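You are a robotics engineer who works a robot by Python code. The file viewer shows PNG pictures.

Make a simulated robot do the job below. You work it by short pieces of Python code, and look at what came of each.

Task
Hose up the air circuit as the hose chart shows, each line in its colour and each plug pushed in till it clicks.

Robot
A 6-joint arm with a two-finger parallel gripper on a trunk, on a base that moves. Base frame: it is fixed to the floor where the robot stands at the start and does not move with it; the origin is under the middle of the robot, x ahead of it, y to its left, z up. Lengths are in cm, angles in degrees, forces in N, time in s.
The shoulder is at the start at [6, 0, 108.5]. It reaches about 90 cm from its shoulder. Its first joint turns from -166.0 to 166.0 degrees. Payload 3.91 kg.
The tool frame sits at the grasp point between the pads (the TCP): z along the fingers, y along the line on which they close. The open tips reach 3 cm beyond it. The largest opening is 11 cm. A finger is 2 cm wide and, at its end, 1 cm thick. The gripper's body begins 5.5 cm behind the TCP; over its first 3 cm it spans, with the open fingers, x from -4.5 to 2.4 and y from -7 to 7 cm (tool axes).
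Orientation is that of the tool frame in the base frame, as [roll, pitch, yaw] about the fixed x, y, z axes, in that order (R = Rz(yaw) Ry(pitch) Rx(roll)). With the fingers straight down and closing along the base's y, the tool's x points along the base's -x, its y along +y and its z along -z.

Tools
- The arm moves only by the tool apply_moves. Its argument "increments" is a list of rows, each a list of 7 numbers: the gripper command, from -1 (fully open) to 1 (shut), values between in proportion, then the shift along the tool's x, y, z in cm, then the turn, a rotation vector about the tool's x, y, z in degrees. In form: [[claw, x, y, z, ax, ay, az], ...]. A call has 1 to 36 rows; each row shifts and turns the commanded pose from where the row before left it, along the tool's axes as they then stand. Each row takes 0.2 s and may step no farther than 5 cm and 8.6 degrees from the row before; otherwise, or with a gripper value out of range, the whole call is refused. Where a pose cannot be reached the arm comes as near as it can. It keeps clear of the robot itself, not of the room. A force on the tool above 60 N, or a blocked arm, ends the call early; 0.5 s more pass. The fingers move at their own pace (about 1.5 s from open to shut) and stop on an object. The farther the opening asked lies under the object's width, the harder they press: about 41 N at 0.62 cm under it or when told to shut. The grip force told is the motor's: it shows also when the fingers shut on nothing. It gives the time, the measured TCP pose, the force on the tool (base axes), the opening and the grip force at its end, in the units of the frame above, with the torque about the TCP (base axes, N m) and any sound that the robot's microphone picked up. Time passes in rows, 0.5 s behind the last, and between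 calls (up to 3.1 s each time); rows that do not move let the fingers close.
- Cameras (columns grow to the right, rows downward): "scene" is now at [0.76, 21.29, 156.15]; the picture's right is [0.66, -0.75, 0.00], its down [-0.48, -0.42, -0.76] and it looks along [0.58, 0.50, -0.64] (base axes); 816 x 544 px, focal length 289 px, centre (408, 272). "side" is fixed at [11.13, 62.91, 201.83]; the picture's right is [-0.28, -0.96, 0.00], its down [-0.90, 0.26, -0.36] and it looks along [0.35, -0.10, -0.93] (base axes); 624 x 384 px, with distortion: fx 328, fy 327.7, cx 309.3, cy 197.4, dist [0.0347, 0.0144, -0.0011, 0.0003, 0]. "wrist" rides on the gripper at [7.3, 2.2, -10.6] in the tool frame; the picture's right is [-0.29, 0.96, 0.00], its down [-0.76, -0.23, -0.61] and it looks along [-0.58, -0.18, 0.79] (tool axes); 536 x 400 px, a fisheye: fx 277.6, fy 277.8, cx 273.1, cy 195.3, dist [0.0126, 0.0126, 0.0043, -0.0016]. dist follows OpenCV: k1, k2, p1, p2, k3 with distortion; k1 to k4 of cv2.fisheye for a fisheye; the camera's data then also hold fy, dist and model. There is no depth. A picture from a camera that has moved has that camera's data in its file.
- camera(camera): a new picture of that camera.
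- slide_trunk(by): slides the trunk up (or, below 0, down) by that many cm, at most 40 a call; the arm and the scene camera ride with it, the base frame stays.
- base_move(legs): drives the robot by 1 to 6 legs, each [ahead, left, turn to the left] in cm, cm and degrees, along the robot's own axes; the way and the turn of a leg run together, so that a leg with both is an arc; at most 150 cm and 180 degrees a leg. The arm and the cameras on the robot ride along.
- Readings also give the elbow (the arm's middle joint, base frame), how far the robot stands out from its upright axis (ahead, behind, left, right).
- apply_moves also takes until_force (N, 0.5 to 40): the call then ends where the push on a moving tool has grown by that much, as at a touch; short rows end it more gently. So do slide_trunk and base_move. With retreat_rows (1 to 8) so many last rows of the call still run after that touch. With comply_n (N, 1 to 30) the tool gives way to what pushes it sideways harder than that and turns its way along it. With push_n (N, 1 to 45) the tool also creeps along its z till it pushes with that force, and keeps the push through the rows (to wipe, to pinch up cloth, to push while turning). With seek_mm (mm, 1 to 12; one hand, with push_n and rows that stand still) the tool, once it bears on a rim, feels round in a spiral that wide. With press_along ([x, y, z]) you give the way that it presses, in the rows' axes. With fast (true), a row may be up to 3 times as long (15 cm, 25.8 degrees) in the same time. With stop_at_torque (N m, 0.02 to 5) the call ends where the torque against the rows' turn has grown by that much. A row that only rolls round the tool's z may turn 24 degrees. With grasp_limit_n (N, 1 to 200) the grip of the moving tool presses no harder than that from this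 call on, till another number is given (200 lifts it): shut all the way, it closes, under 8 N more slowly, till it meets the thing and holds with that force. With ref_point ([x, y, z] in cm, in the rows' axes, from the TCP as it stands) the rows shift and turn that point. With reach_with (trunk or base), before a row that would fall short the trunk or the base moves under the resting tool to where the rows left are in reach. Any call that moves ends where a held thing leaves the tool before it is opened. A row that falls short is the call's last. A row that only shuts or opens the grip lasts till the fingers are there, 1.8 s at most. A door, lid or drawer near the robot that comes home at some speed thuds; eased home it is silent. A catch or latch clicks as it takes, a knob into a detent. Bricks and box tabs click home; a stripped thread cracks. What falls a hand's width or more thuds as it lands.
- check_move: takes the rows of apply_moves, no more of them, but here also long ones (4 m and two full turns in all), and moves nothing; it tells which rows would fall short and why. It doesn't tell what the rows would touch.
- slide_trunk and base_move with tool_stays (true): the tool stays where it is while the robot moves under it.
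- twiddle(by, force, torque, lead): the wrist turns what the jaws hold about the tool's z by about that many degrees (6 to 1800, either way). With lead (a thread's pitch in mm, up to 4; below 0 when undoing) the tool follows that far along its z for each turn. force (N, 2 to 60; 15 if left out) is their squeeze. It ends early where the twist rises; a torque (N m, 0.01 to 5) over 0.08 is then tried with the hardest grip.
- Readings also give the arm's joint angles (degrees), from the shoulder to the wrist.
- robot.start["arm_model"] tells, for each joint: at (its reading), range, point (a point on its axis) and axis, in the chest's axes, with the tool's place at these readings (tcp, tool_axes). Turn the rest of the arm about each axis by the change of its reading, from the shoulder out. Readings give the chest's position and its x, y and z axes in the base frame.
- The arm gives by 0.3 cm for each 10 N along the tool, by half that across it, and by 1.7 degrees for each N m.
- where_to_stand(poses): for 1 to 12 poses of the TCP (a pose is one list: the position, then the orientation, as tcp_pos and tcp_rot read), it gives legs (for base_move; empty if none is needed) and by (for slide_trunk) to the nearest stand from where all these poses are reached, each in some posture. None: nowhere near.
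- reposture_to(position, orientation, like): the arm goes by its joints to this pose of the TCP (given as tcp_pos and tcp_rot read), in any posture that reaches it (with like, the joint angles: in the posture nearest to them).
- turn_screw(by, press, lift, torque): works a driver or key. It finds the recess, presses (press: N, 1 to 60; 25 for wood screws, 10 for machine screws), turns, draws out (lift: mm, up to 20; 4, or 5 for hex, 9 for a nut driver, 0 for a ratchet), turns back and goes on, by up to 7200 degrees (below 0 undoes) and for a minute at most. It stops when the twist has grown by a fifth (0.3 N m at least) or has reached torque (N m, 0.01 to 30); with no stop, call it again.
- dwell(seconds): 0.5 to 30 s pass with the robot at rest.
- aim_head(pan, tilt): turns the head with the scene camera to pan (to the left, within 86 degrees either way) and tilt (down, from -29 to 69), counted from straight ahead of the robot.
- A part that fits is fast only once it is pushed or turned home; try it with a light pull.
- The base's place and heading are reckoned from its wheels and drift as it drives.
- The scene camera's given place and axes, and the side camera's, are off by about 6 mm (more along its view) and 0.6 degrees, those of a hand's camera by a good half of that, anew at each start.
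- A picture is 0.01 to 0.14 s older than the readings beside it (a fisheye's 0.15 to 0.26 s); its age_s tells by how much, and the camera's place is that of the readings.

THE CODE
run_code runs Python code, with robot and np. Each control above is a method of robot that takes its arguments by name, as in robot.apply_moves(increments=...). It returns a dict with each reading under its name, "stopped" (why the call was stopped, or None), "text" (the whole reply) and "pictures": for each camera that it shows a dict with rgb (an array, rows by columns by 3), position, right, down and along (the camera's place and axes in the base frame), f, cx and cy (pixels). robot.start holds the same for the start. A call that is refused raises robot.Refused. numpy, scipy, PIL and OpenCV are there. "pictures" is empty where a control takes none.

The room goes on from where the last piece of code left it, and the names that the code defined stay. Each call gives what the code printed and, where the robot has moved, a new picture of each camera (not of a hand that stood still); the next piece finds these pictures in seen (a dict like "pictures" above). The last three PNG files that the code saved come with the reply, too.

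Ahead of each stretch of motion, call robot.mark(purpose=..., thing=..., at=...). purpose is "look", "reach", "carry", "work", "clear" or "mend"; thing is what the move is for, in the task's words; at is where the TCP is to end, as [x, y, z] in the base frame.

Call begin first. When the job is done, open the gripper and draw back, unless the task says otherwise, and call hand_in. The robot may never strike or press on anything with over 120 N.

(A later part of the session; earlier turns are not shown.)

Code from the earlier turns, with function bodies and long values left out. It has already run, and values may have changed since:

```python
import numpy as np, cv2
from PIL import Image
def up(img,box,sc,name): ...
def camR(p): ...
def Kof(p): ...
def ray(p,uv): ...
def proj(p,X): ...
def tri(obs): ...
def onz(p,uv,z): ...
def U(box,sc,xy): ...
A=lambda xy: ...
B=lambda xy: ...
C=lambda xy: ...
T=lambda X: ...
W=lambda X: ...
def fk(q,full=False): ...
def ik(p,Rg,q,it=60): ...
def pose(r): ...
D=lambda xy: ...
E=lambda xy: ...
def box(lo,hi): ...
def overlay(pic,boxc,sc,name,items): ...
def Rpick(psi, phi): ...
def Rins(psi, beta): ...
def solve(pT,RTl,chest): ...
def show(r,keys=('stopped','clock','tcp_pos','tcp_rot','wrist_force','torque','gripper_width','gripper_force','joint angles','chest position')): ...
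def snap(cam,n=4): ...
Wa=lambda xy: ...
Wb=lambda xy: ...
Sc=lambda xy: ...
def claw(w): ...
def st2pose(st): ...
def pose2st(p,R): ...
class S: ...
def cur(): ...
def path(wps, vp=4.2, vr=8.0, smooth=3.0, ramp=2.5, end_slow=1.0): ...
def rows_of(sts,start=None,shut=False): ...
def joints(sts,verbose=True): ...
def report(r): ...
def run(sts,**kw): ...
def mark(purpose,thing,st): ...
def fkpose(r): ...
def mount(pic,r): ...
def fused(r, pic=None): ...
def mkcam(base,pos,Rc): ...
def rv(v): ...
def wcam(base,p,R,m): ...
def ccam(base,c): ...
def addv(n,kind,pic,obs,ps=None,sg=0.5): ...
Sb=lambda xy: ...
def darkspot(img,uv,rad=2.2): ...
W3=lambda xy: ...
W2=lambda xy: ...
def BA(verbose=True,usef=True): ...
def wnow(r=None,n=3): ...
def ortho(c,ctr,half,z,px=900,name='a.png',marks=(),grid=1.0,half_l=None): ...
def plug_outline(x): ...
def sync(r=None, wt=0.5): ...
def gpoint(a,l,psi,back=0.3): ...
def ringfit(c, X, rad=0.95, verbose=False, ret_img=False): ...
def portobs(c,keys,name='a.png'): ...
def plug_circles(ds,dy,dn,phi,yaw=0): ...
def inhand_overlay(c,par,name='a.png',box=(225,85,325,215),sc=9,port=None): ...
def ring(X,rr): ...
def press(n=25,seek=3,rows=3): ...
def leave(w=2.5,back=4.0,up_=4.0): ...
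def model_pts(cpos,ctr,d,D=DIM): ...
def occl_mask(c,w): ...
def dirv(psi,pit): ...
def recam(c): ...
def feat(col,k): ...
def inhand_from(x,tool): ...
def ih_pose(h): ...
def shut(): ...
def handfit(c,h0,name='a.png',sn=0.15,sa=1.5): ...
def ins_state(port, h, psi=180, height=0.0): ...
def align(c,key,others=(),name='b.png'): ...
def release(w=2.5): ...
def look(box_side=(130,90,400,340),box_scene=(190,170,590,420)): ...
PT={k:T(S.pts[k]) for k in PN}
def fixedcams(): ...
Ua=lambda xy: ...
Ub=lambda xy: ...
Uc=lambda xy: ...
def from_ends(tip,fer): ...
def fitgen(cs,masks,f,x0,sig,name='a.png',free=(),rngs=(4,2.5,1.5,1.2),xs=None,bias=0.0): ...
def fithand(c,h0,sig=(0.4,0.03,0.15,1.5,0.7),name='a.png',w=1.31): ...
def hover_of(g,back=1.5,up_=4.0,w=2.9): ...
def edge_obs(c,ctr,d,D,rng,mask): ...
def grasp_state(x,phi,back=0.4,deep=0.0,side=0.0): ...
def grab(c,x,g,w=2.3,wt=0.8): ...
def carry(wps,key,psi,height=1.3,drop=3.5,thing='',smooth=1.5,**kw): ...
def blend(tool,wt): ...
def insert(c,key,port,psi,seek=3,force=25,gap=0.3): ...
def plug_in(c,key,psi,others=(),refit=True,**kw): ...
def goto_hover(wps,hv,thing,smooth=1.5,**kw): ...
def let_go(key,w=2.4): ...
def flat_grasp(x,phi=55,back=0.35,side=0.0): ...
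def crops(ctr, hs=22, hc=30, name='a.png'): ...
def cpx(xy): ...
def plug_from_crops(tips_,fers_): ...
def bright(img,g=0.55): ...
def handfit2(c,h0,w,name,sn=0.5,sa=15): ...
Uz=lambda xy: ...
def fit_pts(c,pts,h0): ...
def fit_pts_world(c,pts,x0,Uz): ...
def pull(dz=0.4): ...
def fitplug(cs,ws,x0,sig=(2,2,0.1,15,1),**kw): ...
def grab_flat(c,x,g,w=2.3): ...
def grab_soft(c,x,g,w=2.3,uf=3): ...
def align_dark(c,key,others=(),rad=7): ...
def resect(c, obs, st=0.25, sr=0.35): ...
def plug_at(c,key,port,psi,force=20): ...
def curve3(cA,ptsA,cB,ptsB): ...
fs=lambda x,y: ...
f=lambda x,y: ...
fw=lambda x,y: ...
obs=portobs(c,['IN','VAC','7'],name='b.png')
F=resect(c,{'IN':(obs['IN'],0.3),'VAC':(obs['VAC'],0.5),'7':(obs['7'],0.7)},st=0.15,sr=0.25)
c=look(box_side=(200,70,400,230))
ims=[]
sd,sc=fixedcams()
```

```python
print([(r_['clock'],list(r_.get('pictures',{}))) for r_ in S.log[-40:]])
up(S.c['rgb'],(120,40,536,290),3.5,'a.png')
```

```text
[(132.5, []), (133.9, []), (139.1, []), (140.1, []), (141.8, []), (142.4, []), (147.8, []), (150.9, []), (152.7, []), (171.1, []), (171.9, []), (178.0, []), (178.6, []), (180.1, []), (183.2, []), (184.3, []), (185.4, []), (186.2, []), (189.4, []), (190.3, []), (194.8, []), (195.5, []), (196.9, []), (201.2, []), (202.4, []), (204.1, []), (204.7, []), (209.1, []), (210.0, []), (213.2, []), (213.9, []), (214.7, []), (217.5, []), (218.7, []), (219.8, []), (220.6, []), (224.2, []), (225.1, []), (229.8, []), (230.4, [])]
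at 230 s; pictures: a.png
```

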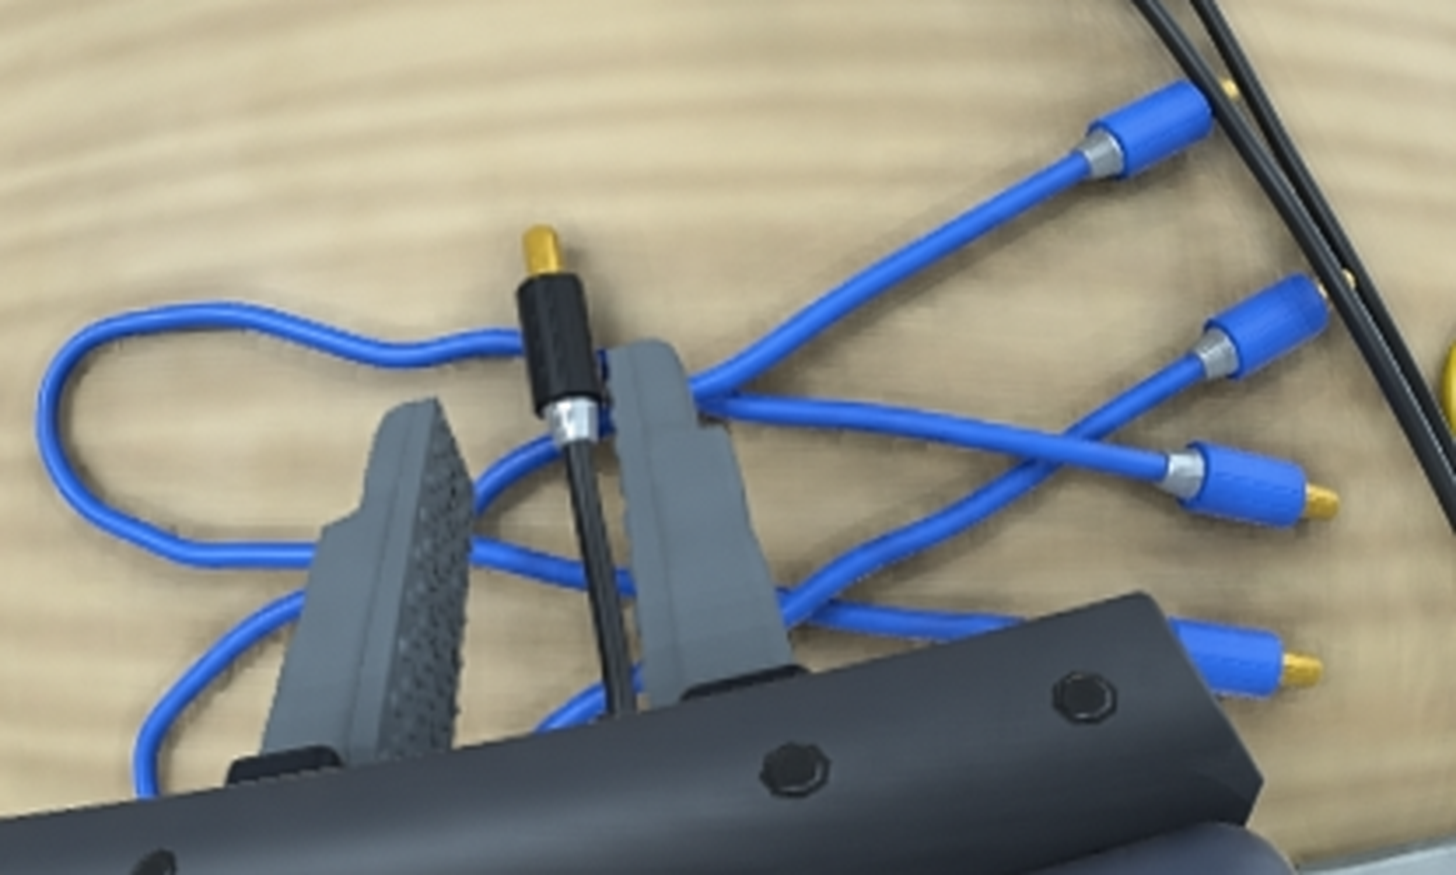

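```python
S.col='blue'
x0=[75.1,31.8,88.8,81,0]
g=flat_grasp(x0,53);hv=hover_of(g,2.0,4.0,w=2.6)
lv=leave(2.3,4,3);lv[4]=-52
wps=[lv,[88,2,108,170,-28,2.6],[78,17,104,122,18,2.6]]
Q=joints(path(wps+[hv,g+[2.6]],smooth=1.5))
assert np.abs(Q[:,4]).max()<112
let_go('IN',2.3)
r=goto_hover(wps,hv,'blue hose plug')
c=look()
x=fitplug([c],[2.63],x0=x0,sig=(2,2,0.1,15,1),name='d.png')
```

```text
n 23 qend [13. 54. 91. 65. 62. 41.] min [ 13.  38.  53.  -3.  26. -82.] max [29. 64. 91. 67. 88. 54.] maxstep [ 3.  7.  5. 18.  8. 20.] err 0.0
t 231.0 stop None | meas [101.84  -3.16  97.38 183.   -56.3 ] d [ 0.07 -0.14 -0.04 -0.05 -0.  ] | F [ 0.6 -0.6  0.6] Tq [-0.    0.04 -0.01] w 2.32 0.0 | q [27.7, 63.6, 0.0, 52.8, 67.0, 26.1, -82.1] chest z 108.44
   + mean force [-0.91, -0.69, -1.48]
   + joints allow a turn about the tool's z of [250.0, -90.0]
n 22 qend [15. 49. 91. 61. 65. 45.] min [ 13.  38.  53.  -3.  26. -82.] max [29. 64. 91. 67. 88. 54.] maxstep [ 3.  7.  5. 18.  8. 20.] err 0.0
t 235.8 stop None | meas [74.55 29.6  92.63 81.11 53.  ] d [-0.18  0.13 -0.06  0.11  0.  ] | F [-1.1  0.5 -0.2] Tq [-0.01 -0.03 -0.01] w 2.58 0.1 | q [15.6, 48.8, 0.0, 91.6, 61.2, 65.3, 44.3] chest z 108.43
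   + joints allow a turn about the tool's z of [120.0, -210.0]
fit [74.945 31.773 88.816 78.797 -0.137 -0.   ] +- [0.01  0.042 0.082 0.412 0.627 0.001] pts [56]
at 236 s; pictures: scene, wrist, side, b.png, c.png, d.png
```

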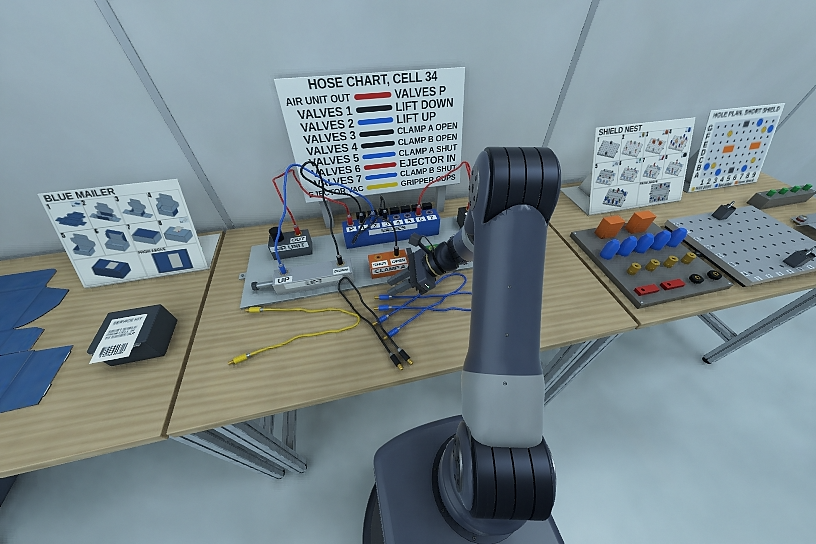

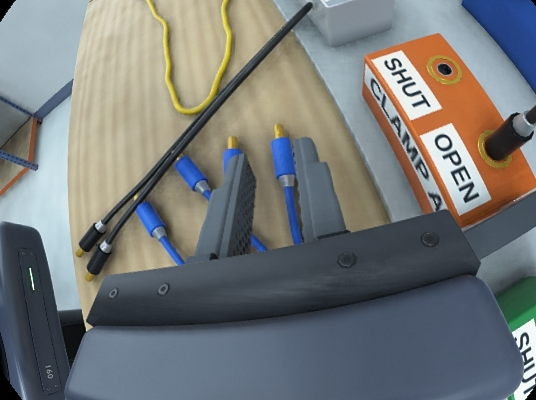

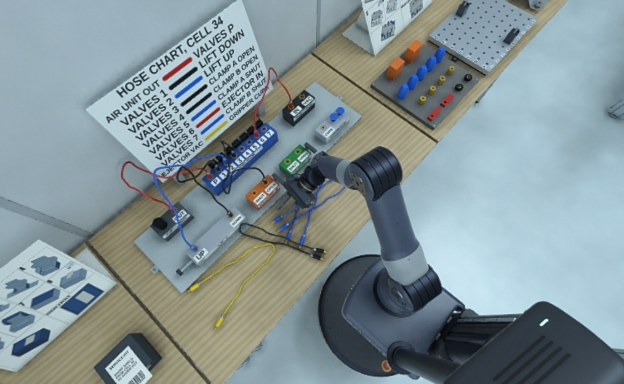

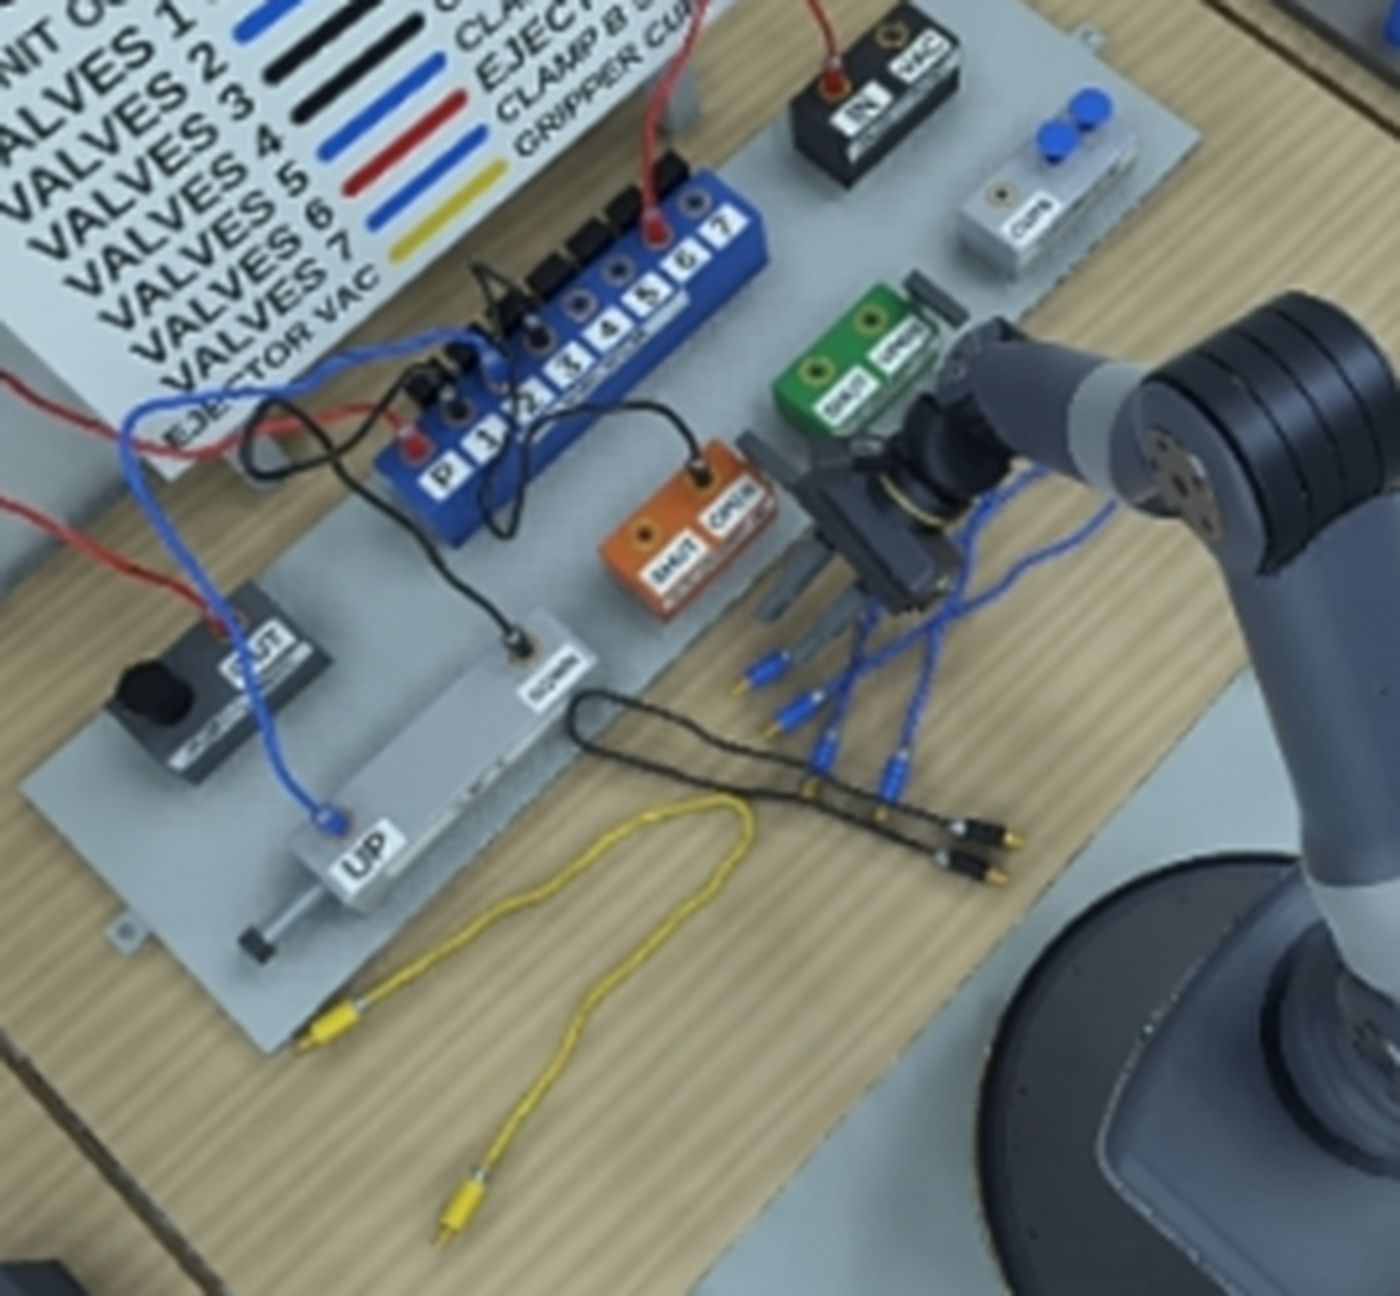

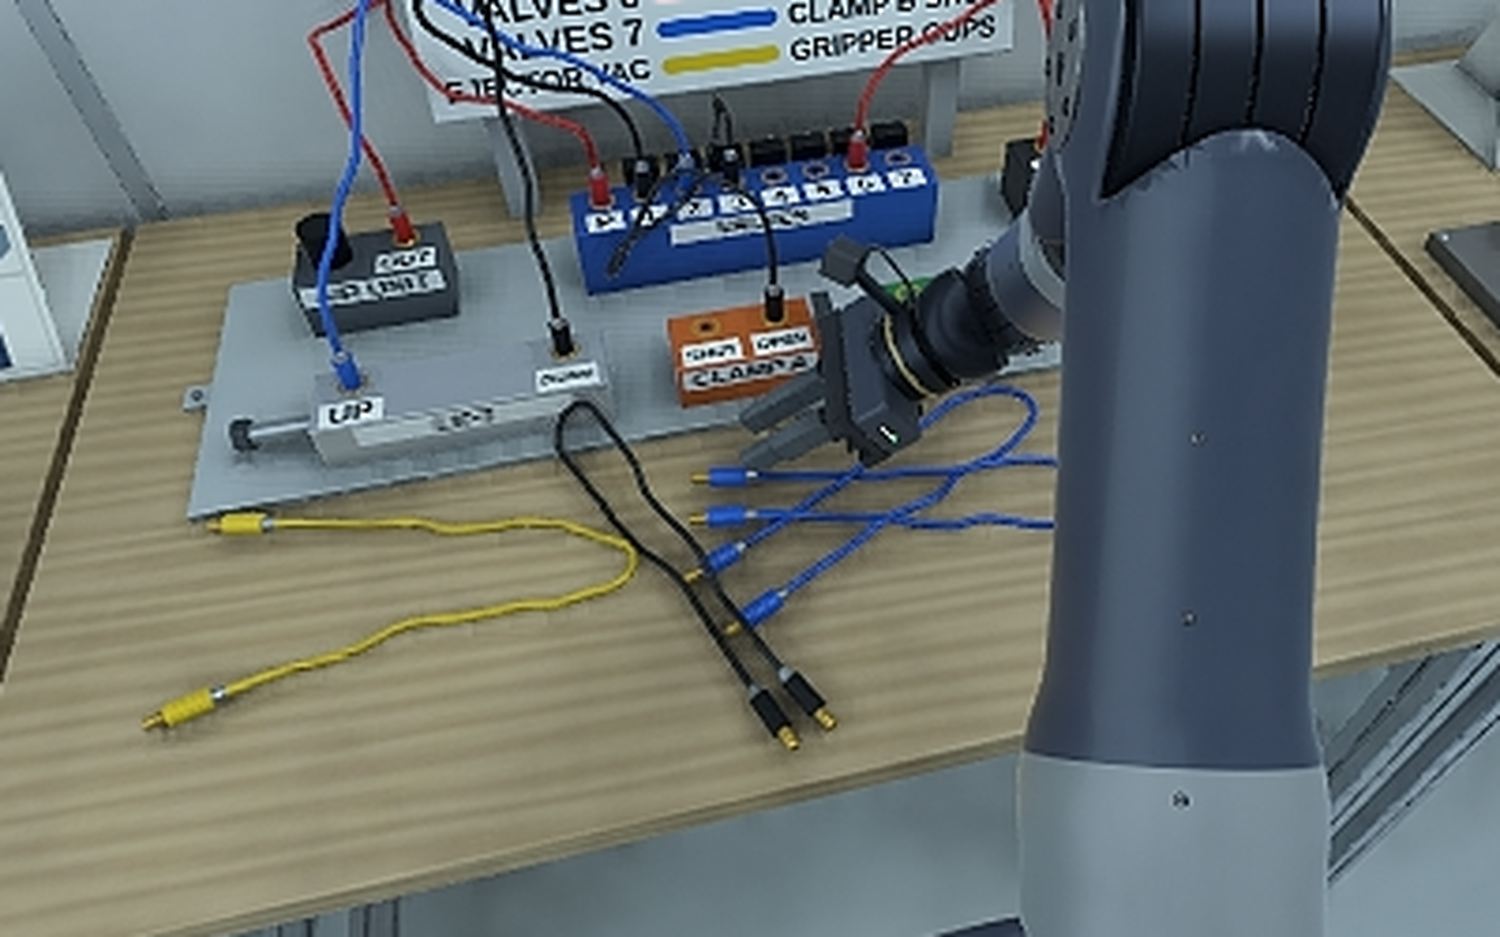

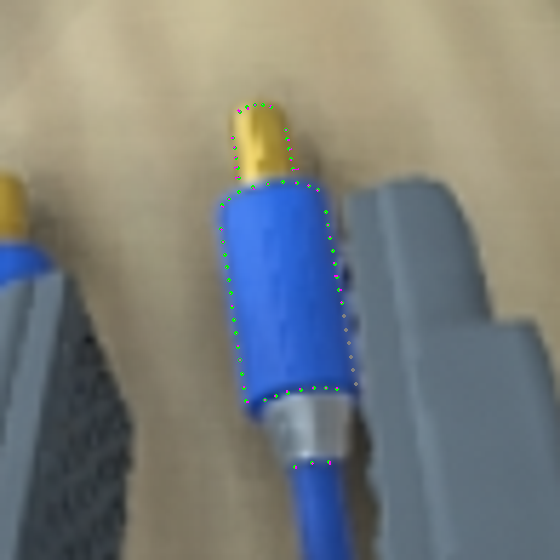

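```python
g=flat_grasp(x,53)
r=grab_flat(c,x,g,w=2.2)
c=wnow();S.h=handfit(c,S.h,name='d.png')
assert 1.2<r['gripper_width']<1.45
wps=[[74.3,31.5,93,80,50,0],[72,29,106,105,25,0],[69,25,122,145,-10,0]]
sts=path(wps,smooth=2,vp=3.6);joints(sts)
mark('carry','blue hose, drawn out of the other blue hose, to VALVES 7',wps[-1])
r=run(np.vstack([sts,sts[-1:]]),)
c=look()
```

```text
t 236.9 stop None | meas [74.74 31.42 89.17 78.99 52.9 ] d [-0.14 -0.01  0.04  0.19 -0.1 ] | F [-0.3  0.4  0.2] Tq [-0.02 -0.02  0.02] w 2.17 0.0 | q [13.1, 52.7, 0.0, 92.8, 66.4, 60.6, 40.7] chest z 108.43
   + joints allow a turn about the tool's z of [130.0, -210.0]
t 238.3 stop stopped in row 5: the force on the tool changed by as much as was asked; the commanded pose now lies on the row's line, as far along as the tool got | meas [74.85 31.47 88.65 78.89 52.9 ] d [-0.02  0.04  0.47  0.09 -0.1 ] | F [0.3 0.3 0.9] Tq [ 0.    0.   -0.03] w 2.17 0.1 | q [13.0, 53.5, 0.0, 92.5, 66.6, 60.4, 40.2] chest z 108.43
   + joints allow a turn about the tool's z of [130.0, -210.0]
   + stopped in row 5 the force on the tool changed by as much as was asked; the commanded pose now lies on the row's line, as far along as the tool got
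t 238.9 stop None | meas [74.85 31.44 88.69 78.89 52.9 ] d [-0.01 -0.03  0.04  0.    0.  ] | F [ 0.4 -0.   1.1] Tq [-0.01 -0.04  0.01] w 1.32 41.1 | q [13.0, 53.6, 0.0, 92.3, 66.6, 60.4, 40.3] chest z 108.44
   + mean force [0.54, 0.01, 1.05]
   + joints allow a turn about the tool's z of [130.0, -210.0]
h geom [ 0.33  0.    0.14 53.04  0.  ]
fit [ 0.21  -0.035  0.134 52.865 -0.044  0.019] +- [0.035 0.012 0.071 0.661 0.207 0.084] pts [40]
n 15 qend [-7. 10. 75. -7. 87. 43.] min [-7. 10. 74. -7. 60. 40.] max [13. 54. 93. 67. 89. 65.] maxstep [2. 5. 3. 9. 4. 7.] err 0.01
t 242.9 stop None | meas [ 68.98  24.87 121.89 144.68  -9.7 ] d [-0.02 -0.13 -0.11 -0.32  0.3 ] | F [ 0.4 -0.3 -1.2] Tq [ 0.05 -0.01 -0.01] w 1.32 41.2 | q [-6.0, 9.9, 0.0, 75.6, -6.4, 87.0, 42.8] chest z 108.52
   + joints allow a turn about the tool's z of [130.0, -210.0]
at 243 s; pictures: scene, wrist, side, a.png, b.png, c.png
```

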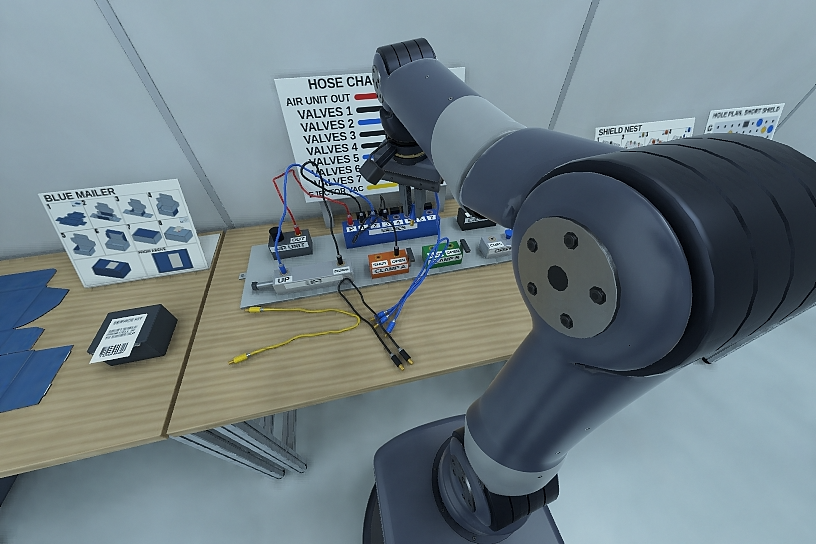

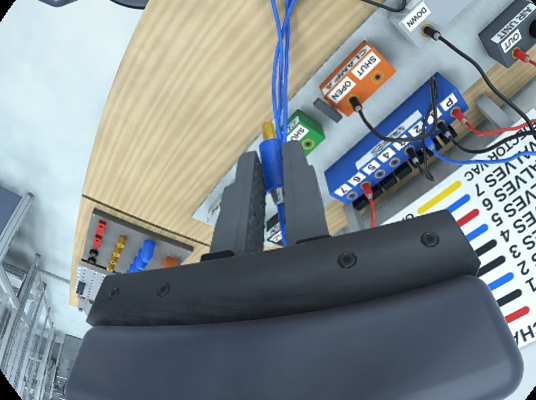

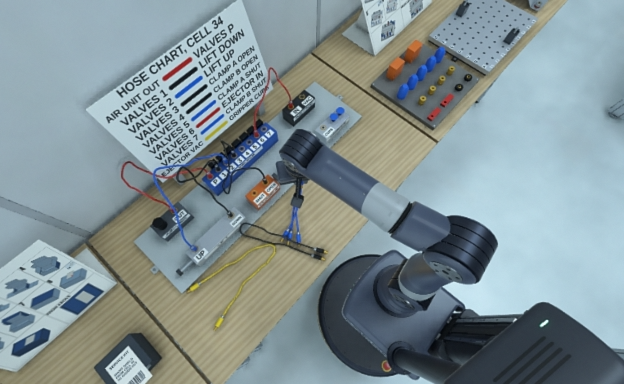

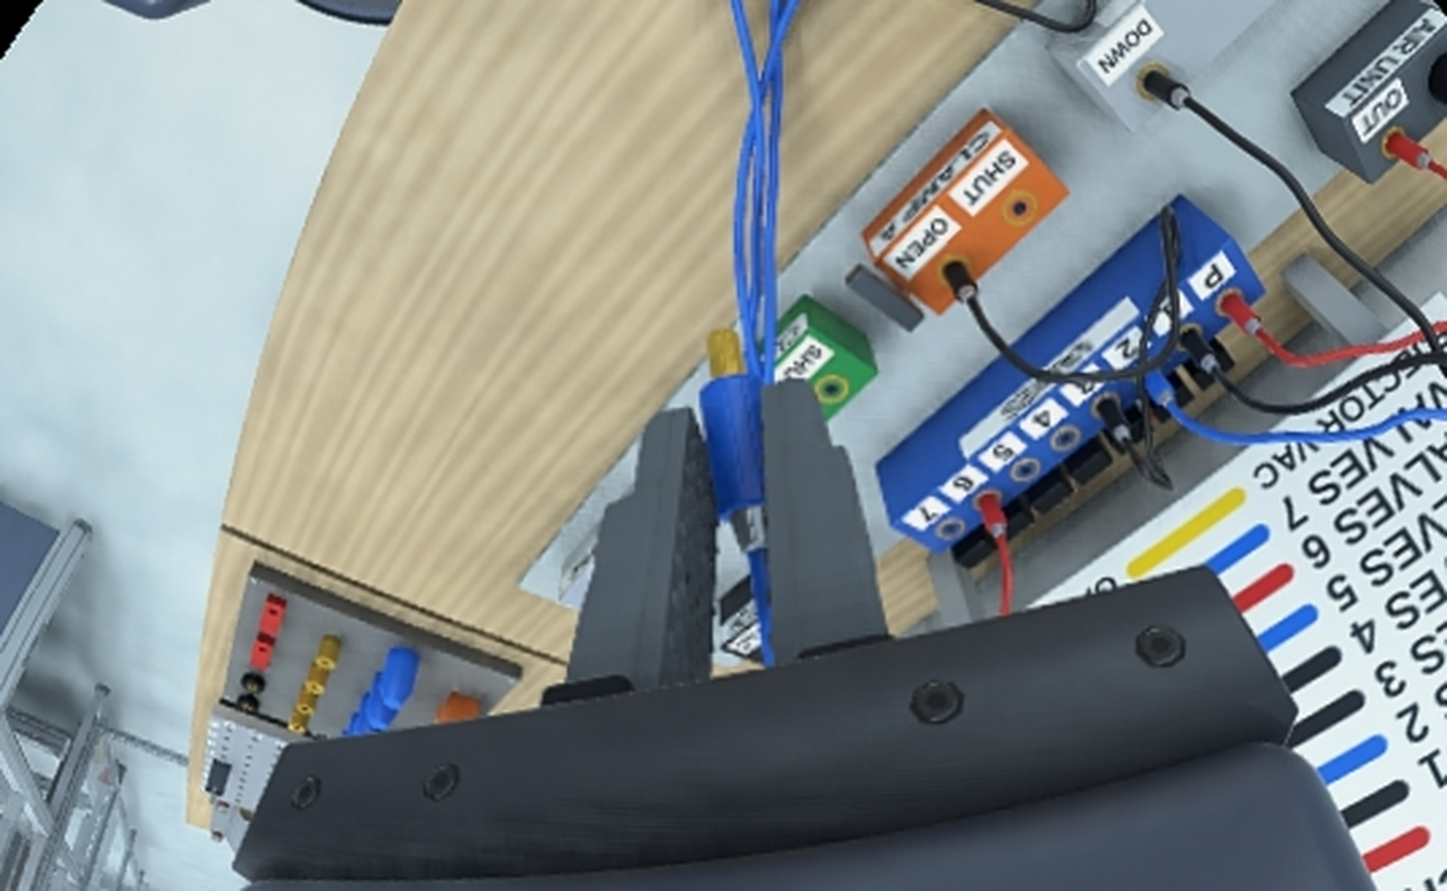

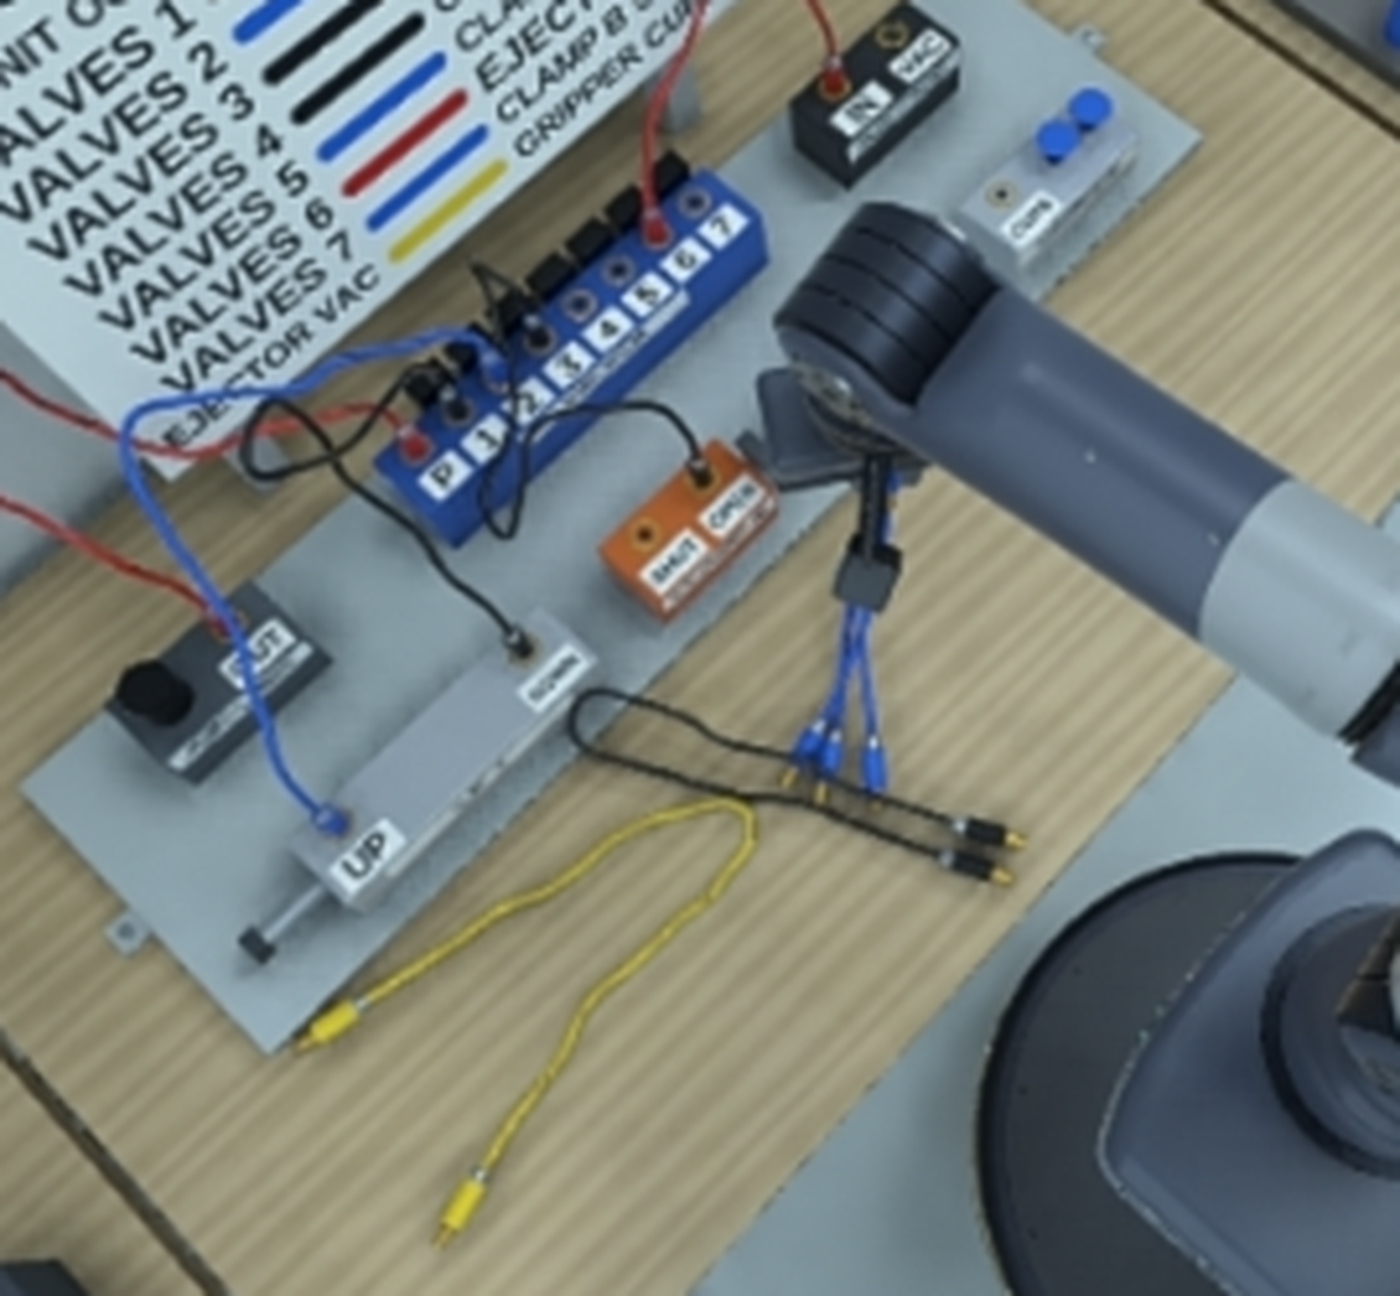

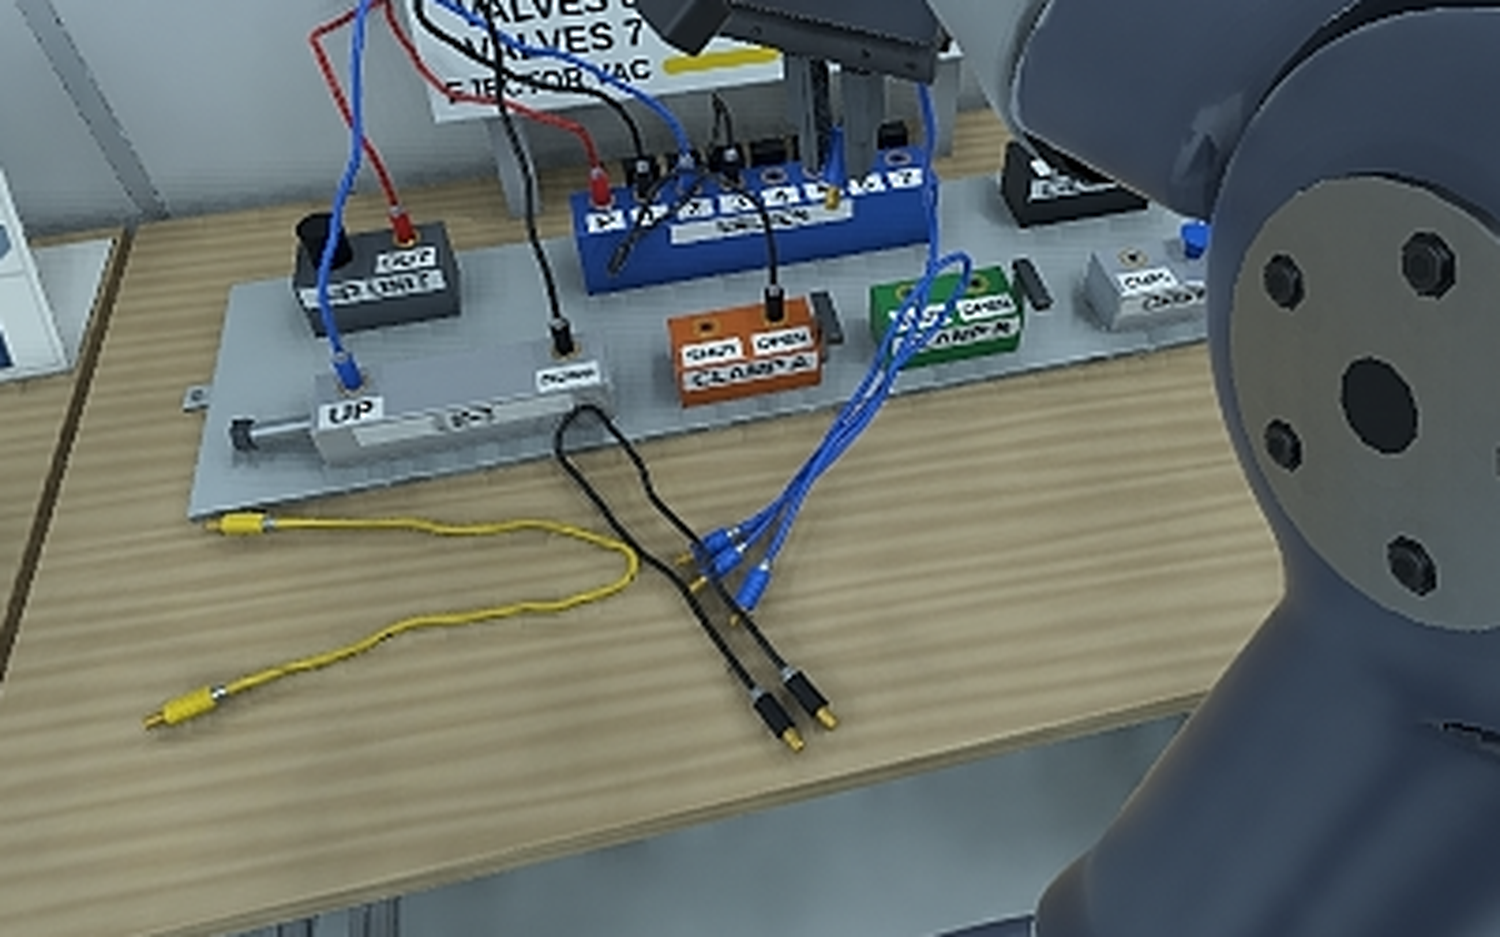

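```python
wps=[[66,15,132,162,-25,0],[63,5,141,175,-35,0]]
sts=path(wps,smooth=2,vp=3.0);joints(sts)
mark('carry','blue hose, drawn out of the other blue hose, to VALVES 7',wps[-1])
r=run(np.vstack([sts,sts[-1:]]),)
S.side=snap('side',1);S.scene=snap('scene',1);c=wnow(n=1)
up(c['rgb'],(0,0,536,330),2.7,'a.png');up(S.side['rgb'],(180,60,420,300),5.5,'b.png');up(S.scene['rgb'],(250,60,650,400),3.6,'c.png')
```

```text
n 12 qend [ 39.  -1.  60.  18.  90. -28.] min [ -6.  -4.  60.  -8.  84. -28.] max [39. 10. 76. 18. 90. 43.] maxstep [6. 3. 3. 5. 2. 8.] err 0.0
t 245.9 stop None | meas [ 63.01   4.9  140.99 174.69 -35.1 ] d [ 0.01 -0.1  -0.01 -0.31 -0.1 ] | F [-0.1  0.1 -0.8] Tq [-0.02  0.07  0.01] w 1.32 40.6 | q [39.8, -1.4, 0.0, 60.6, 18.3, 90.2, -27.8] chest z 108.52
   + joints allow a turn about the tool's z of [200.0, -140.0]
at 246 s; pictures: scene, wrist, side, a.png, b.png, c.png
```

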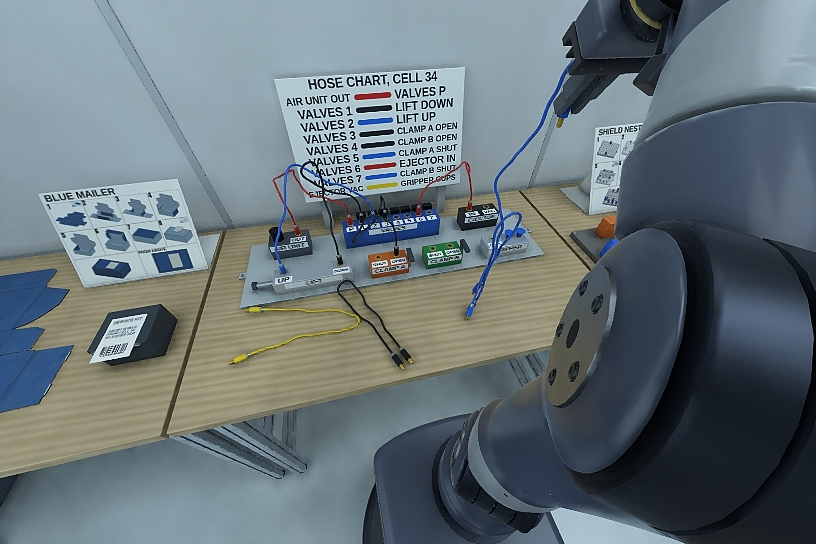

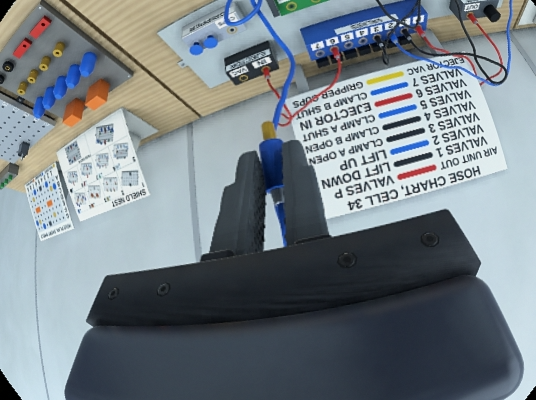

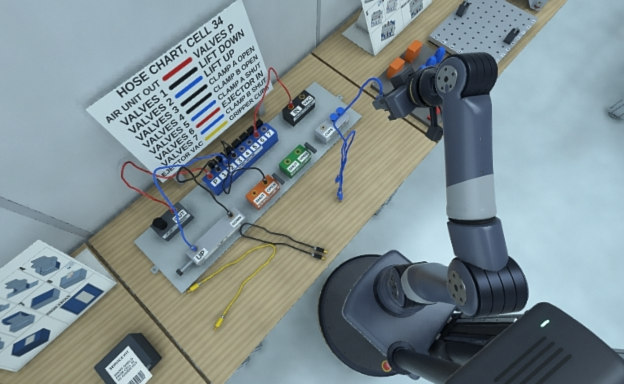

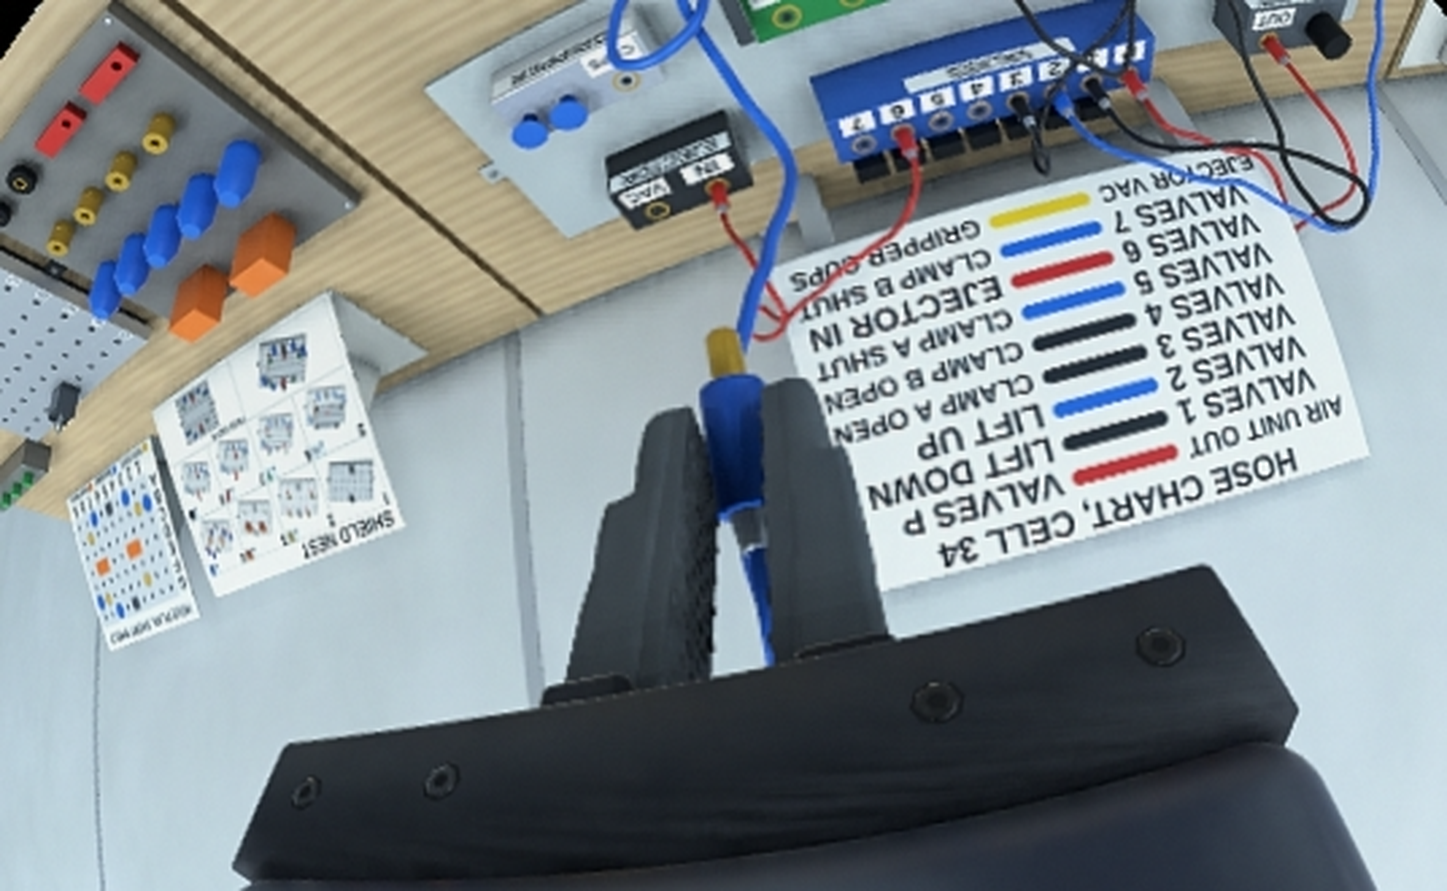

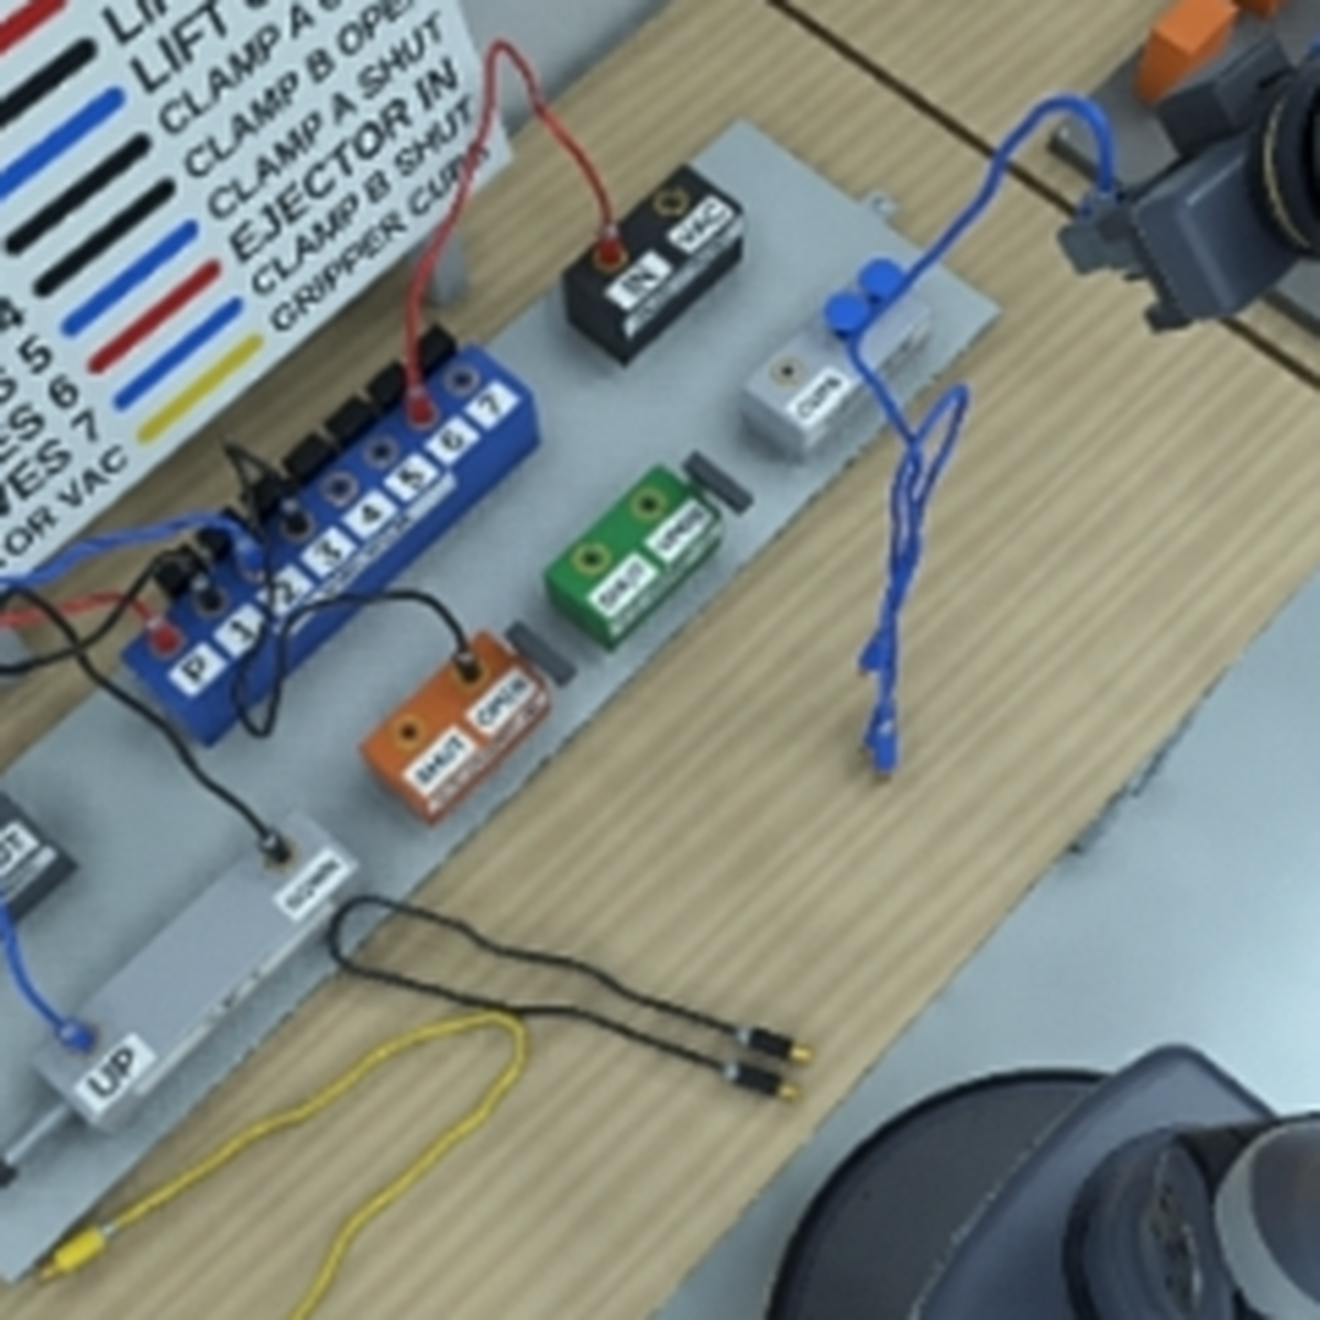

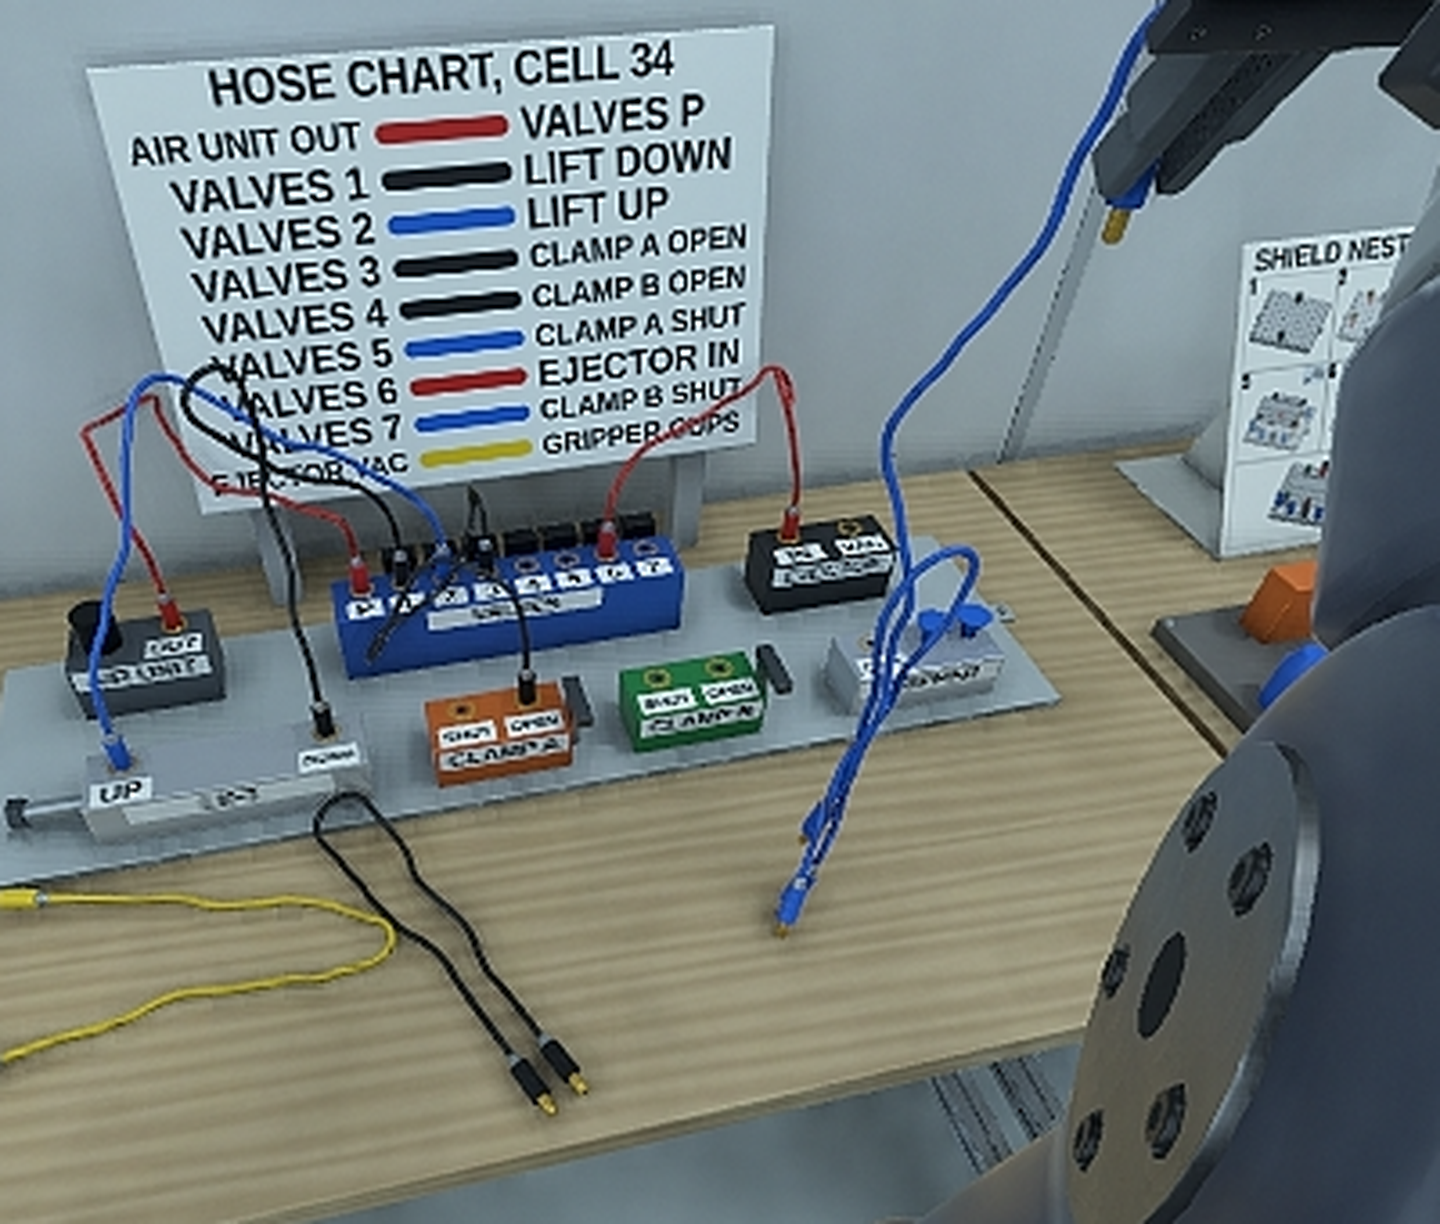

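```python
S.side=snap('side',3);S.scene=snap('scene',3)
up(S.side['rgb'],(315,110,375,210),13,'b.png');up(S.scene['rgb'],(450,200,540,330),10,'c.png')
```

```text
at 247 s; pictures: b.png, c.png
```

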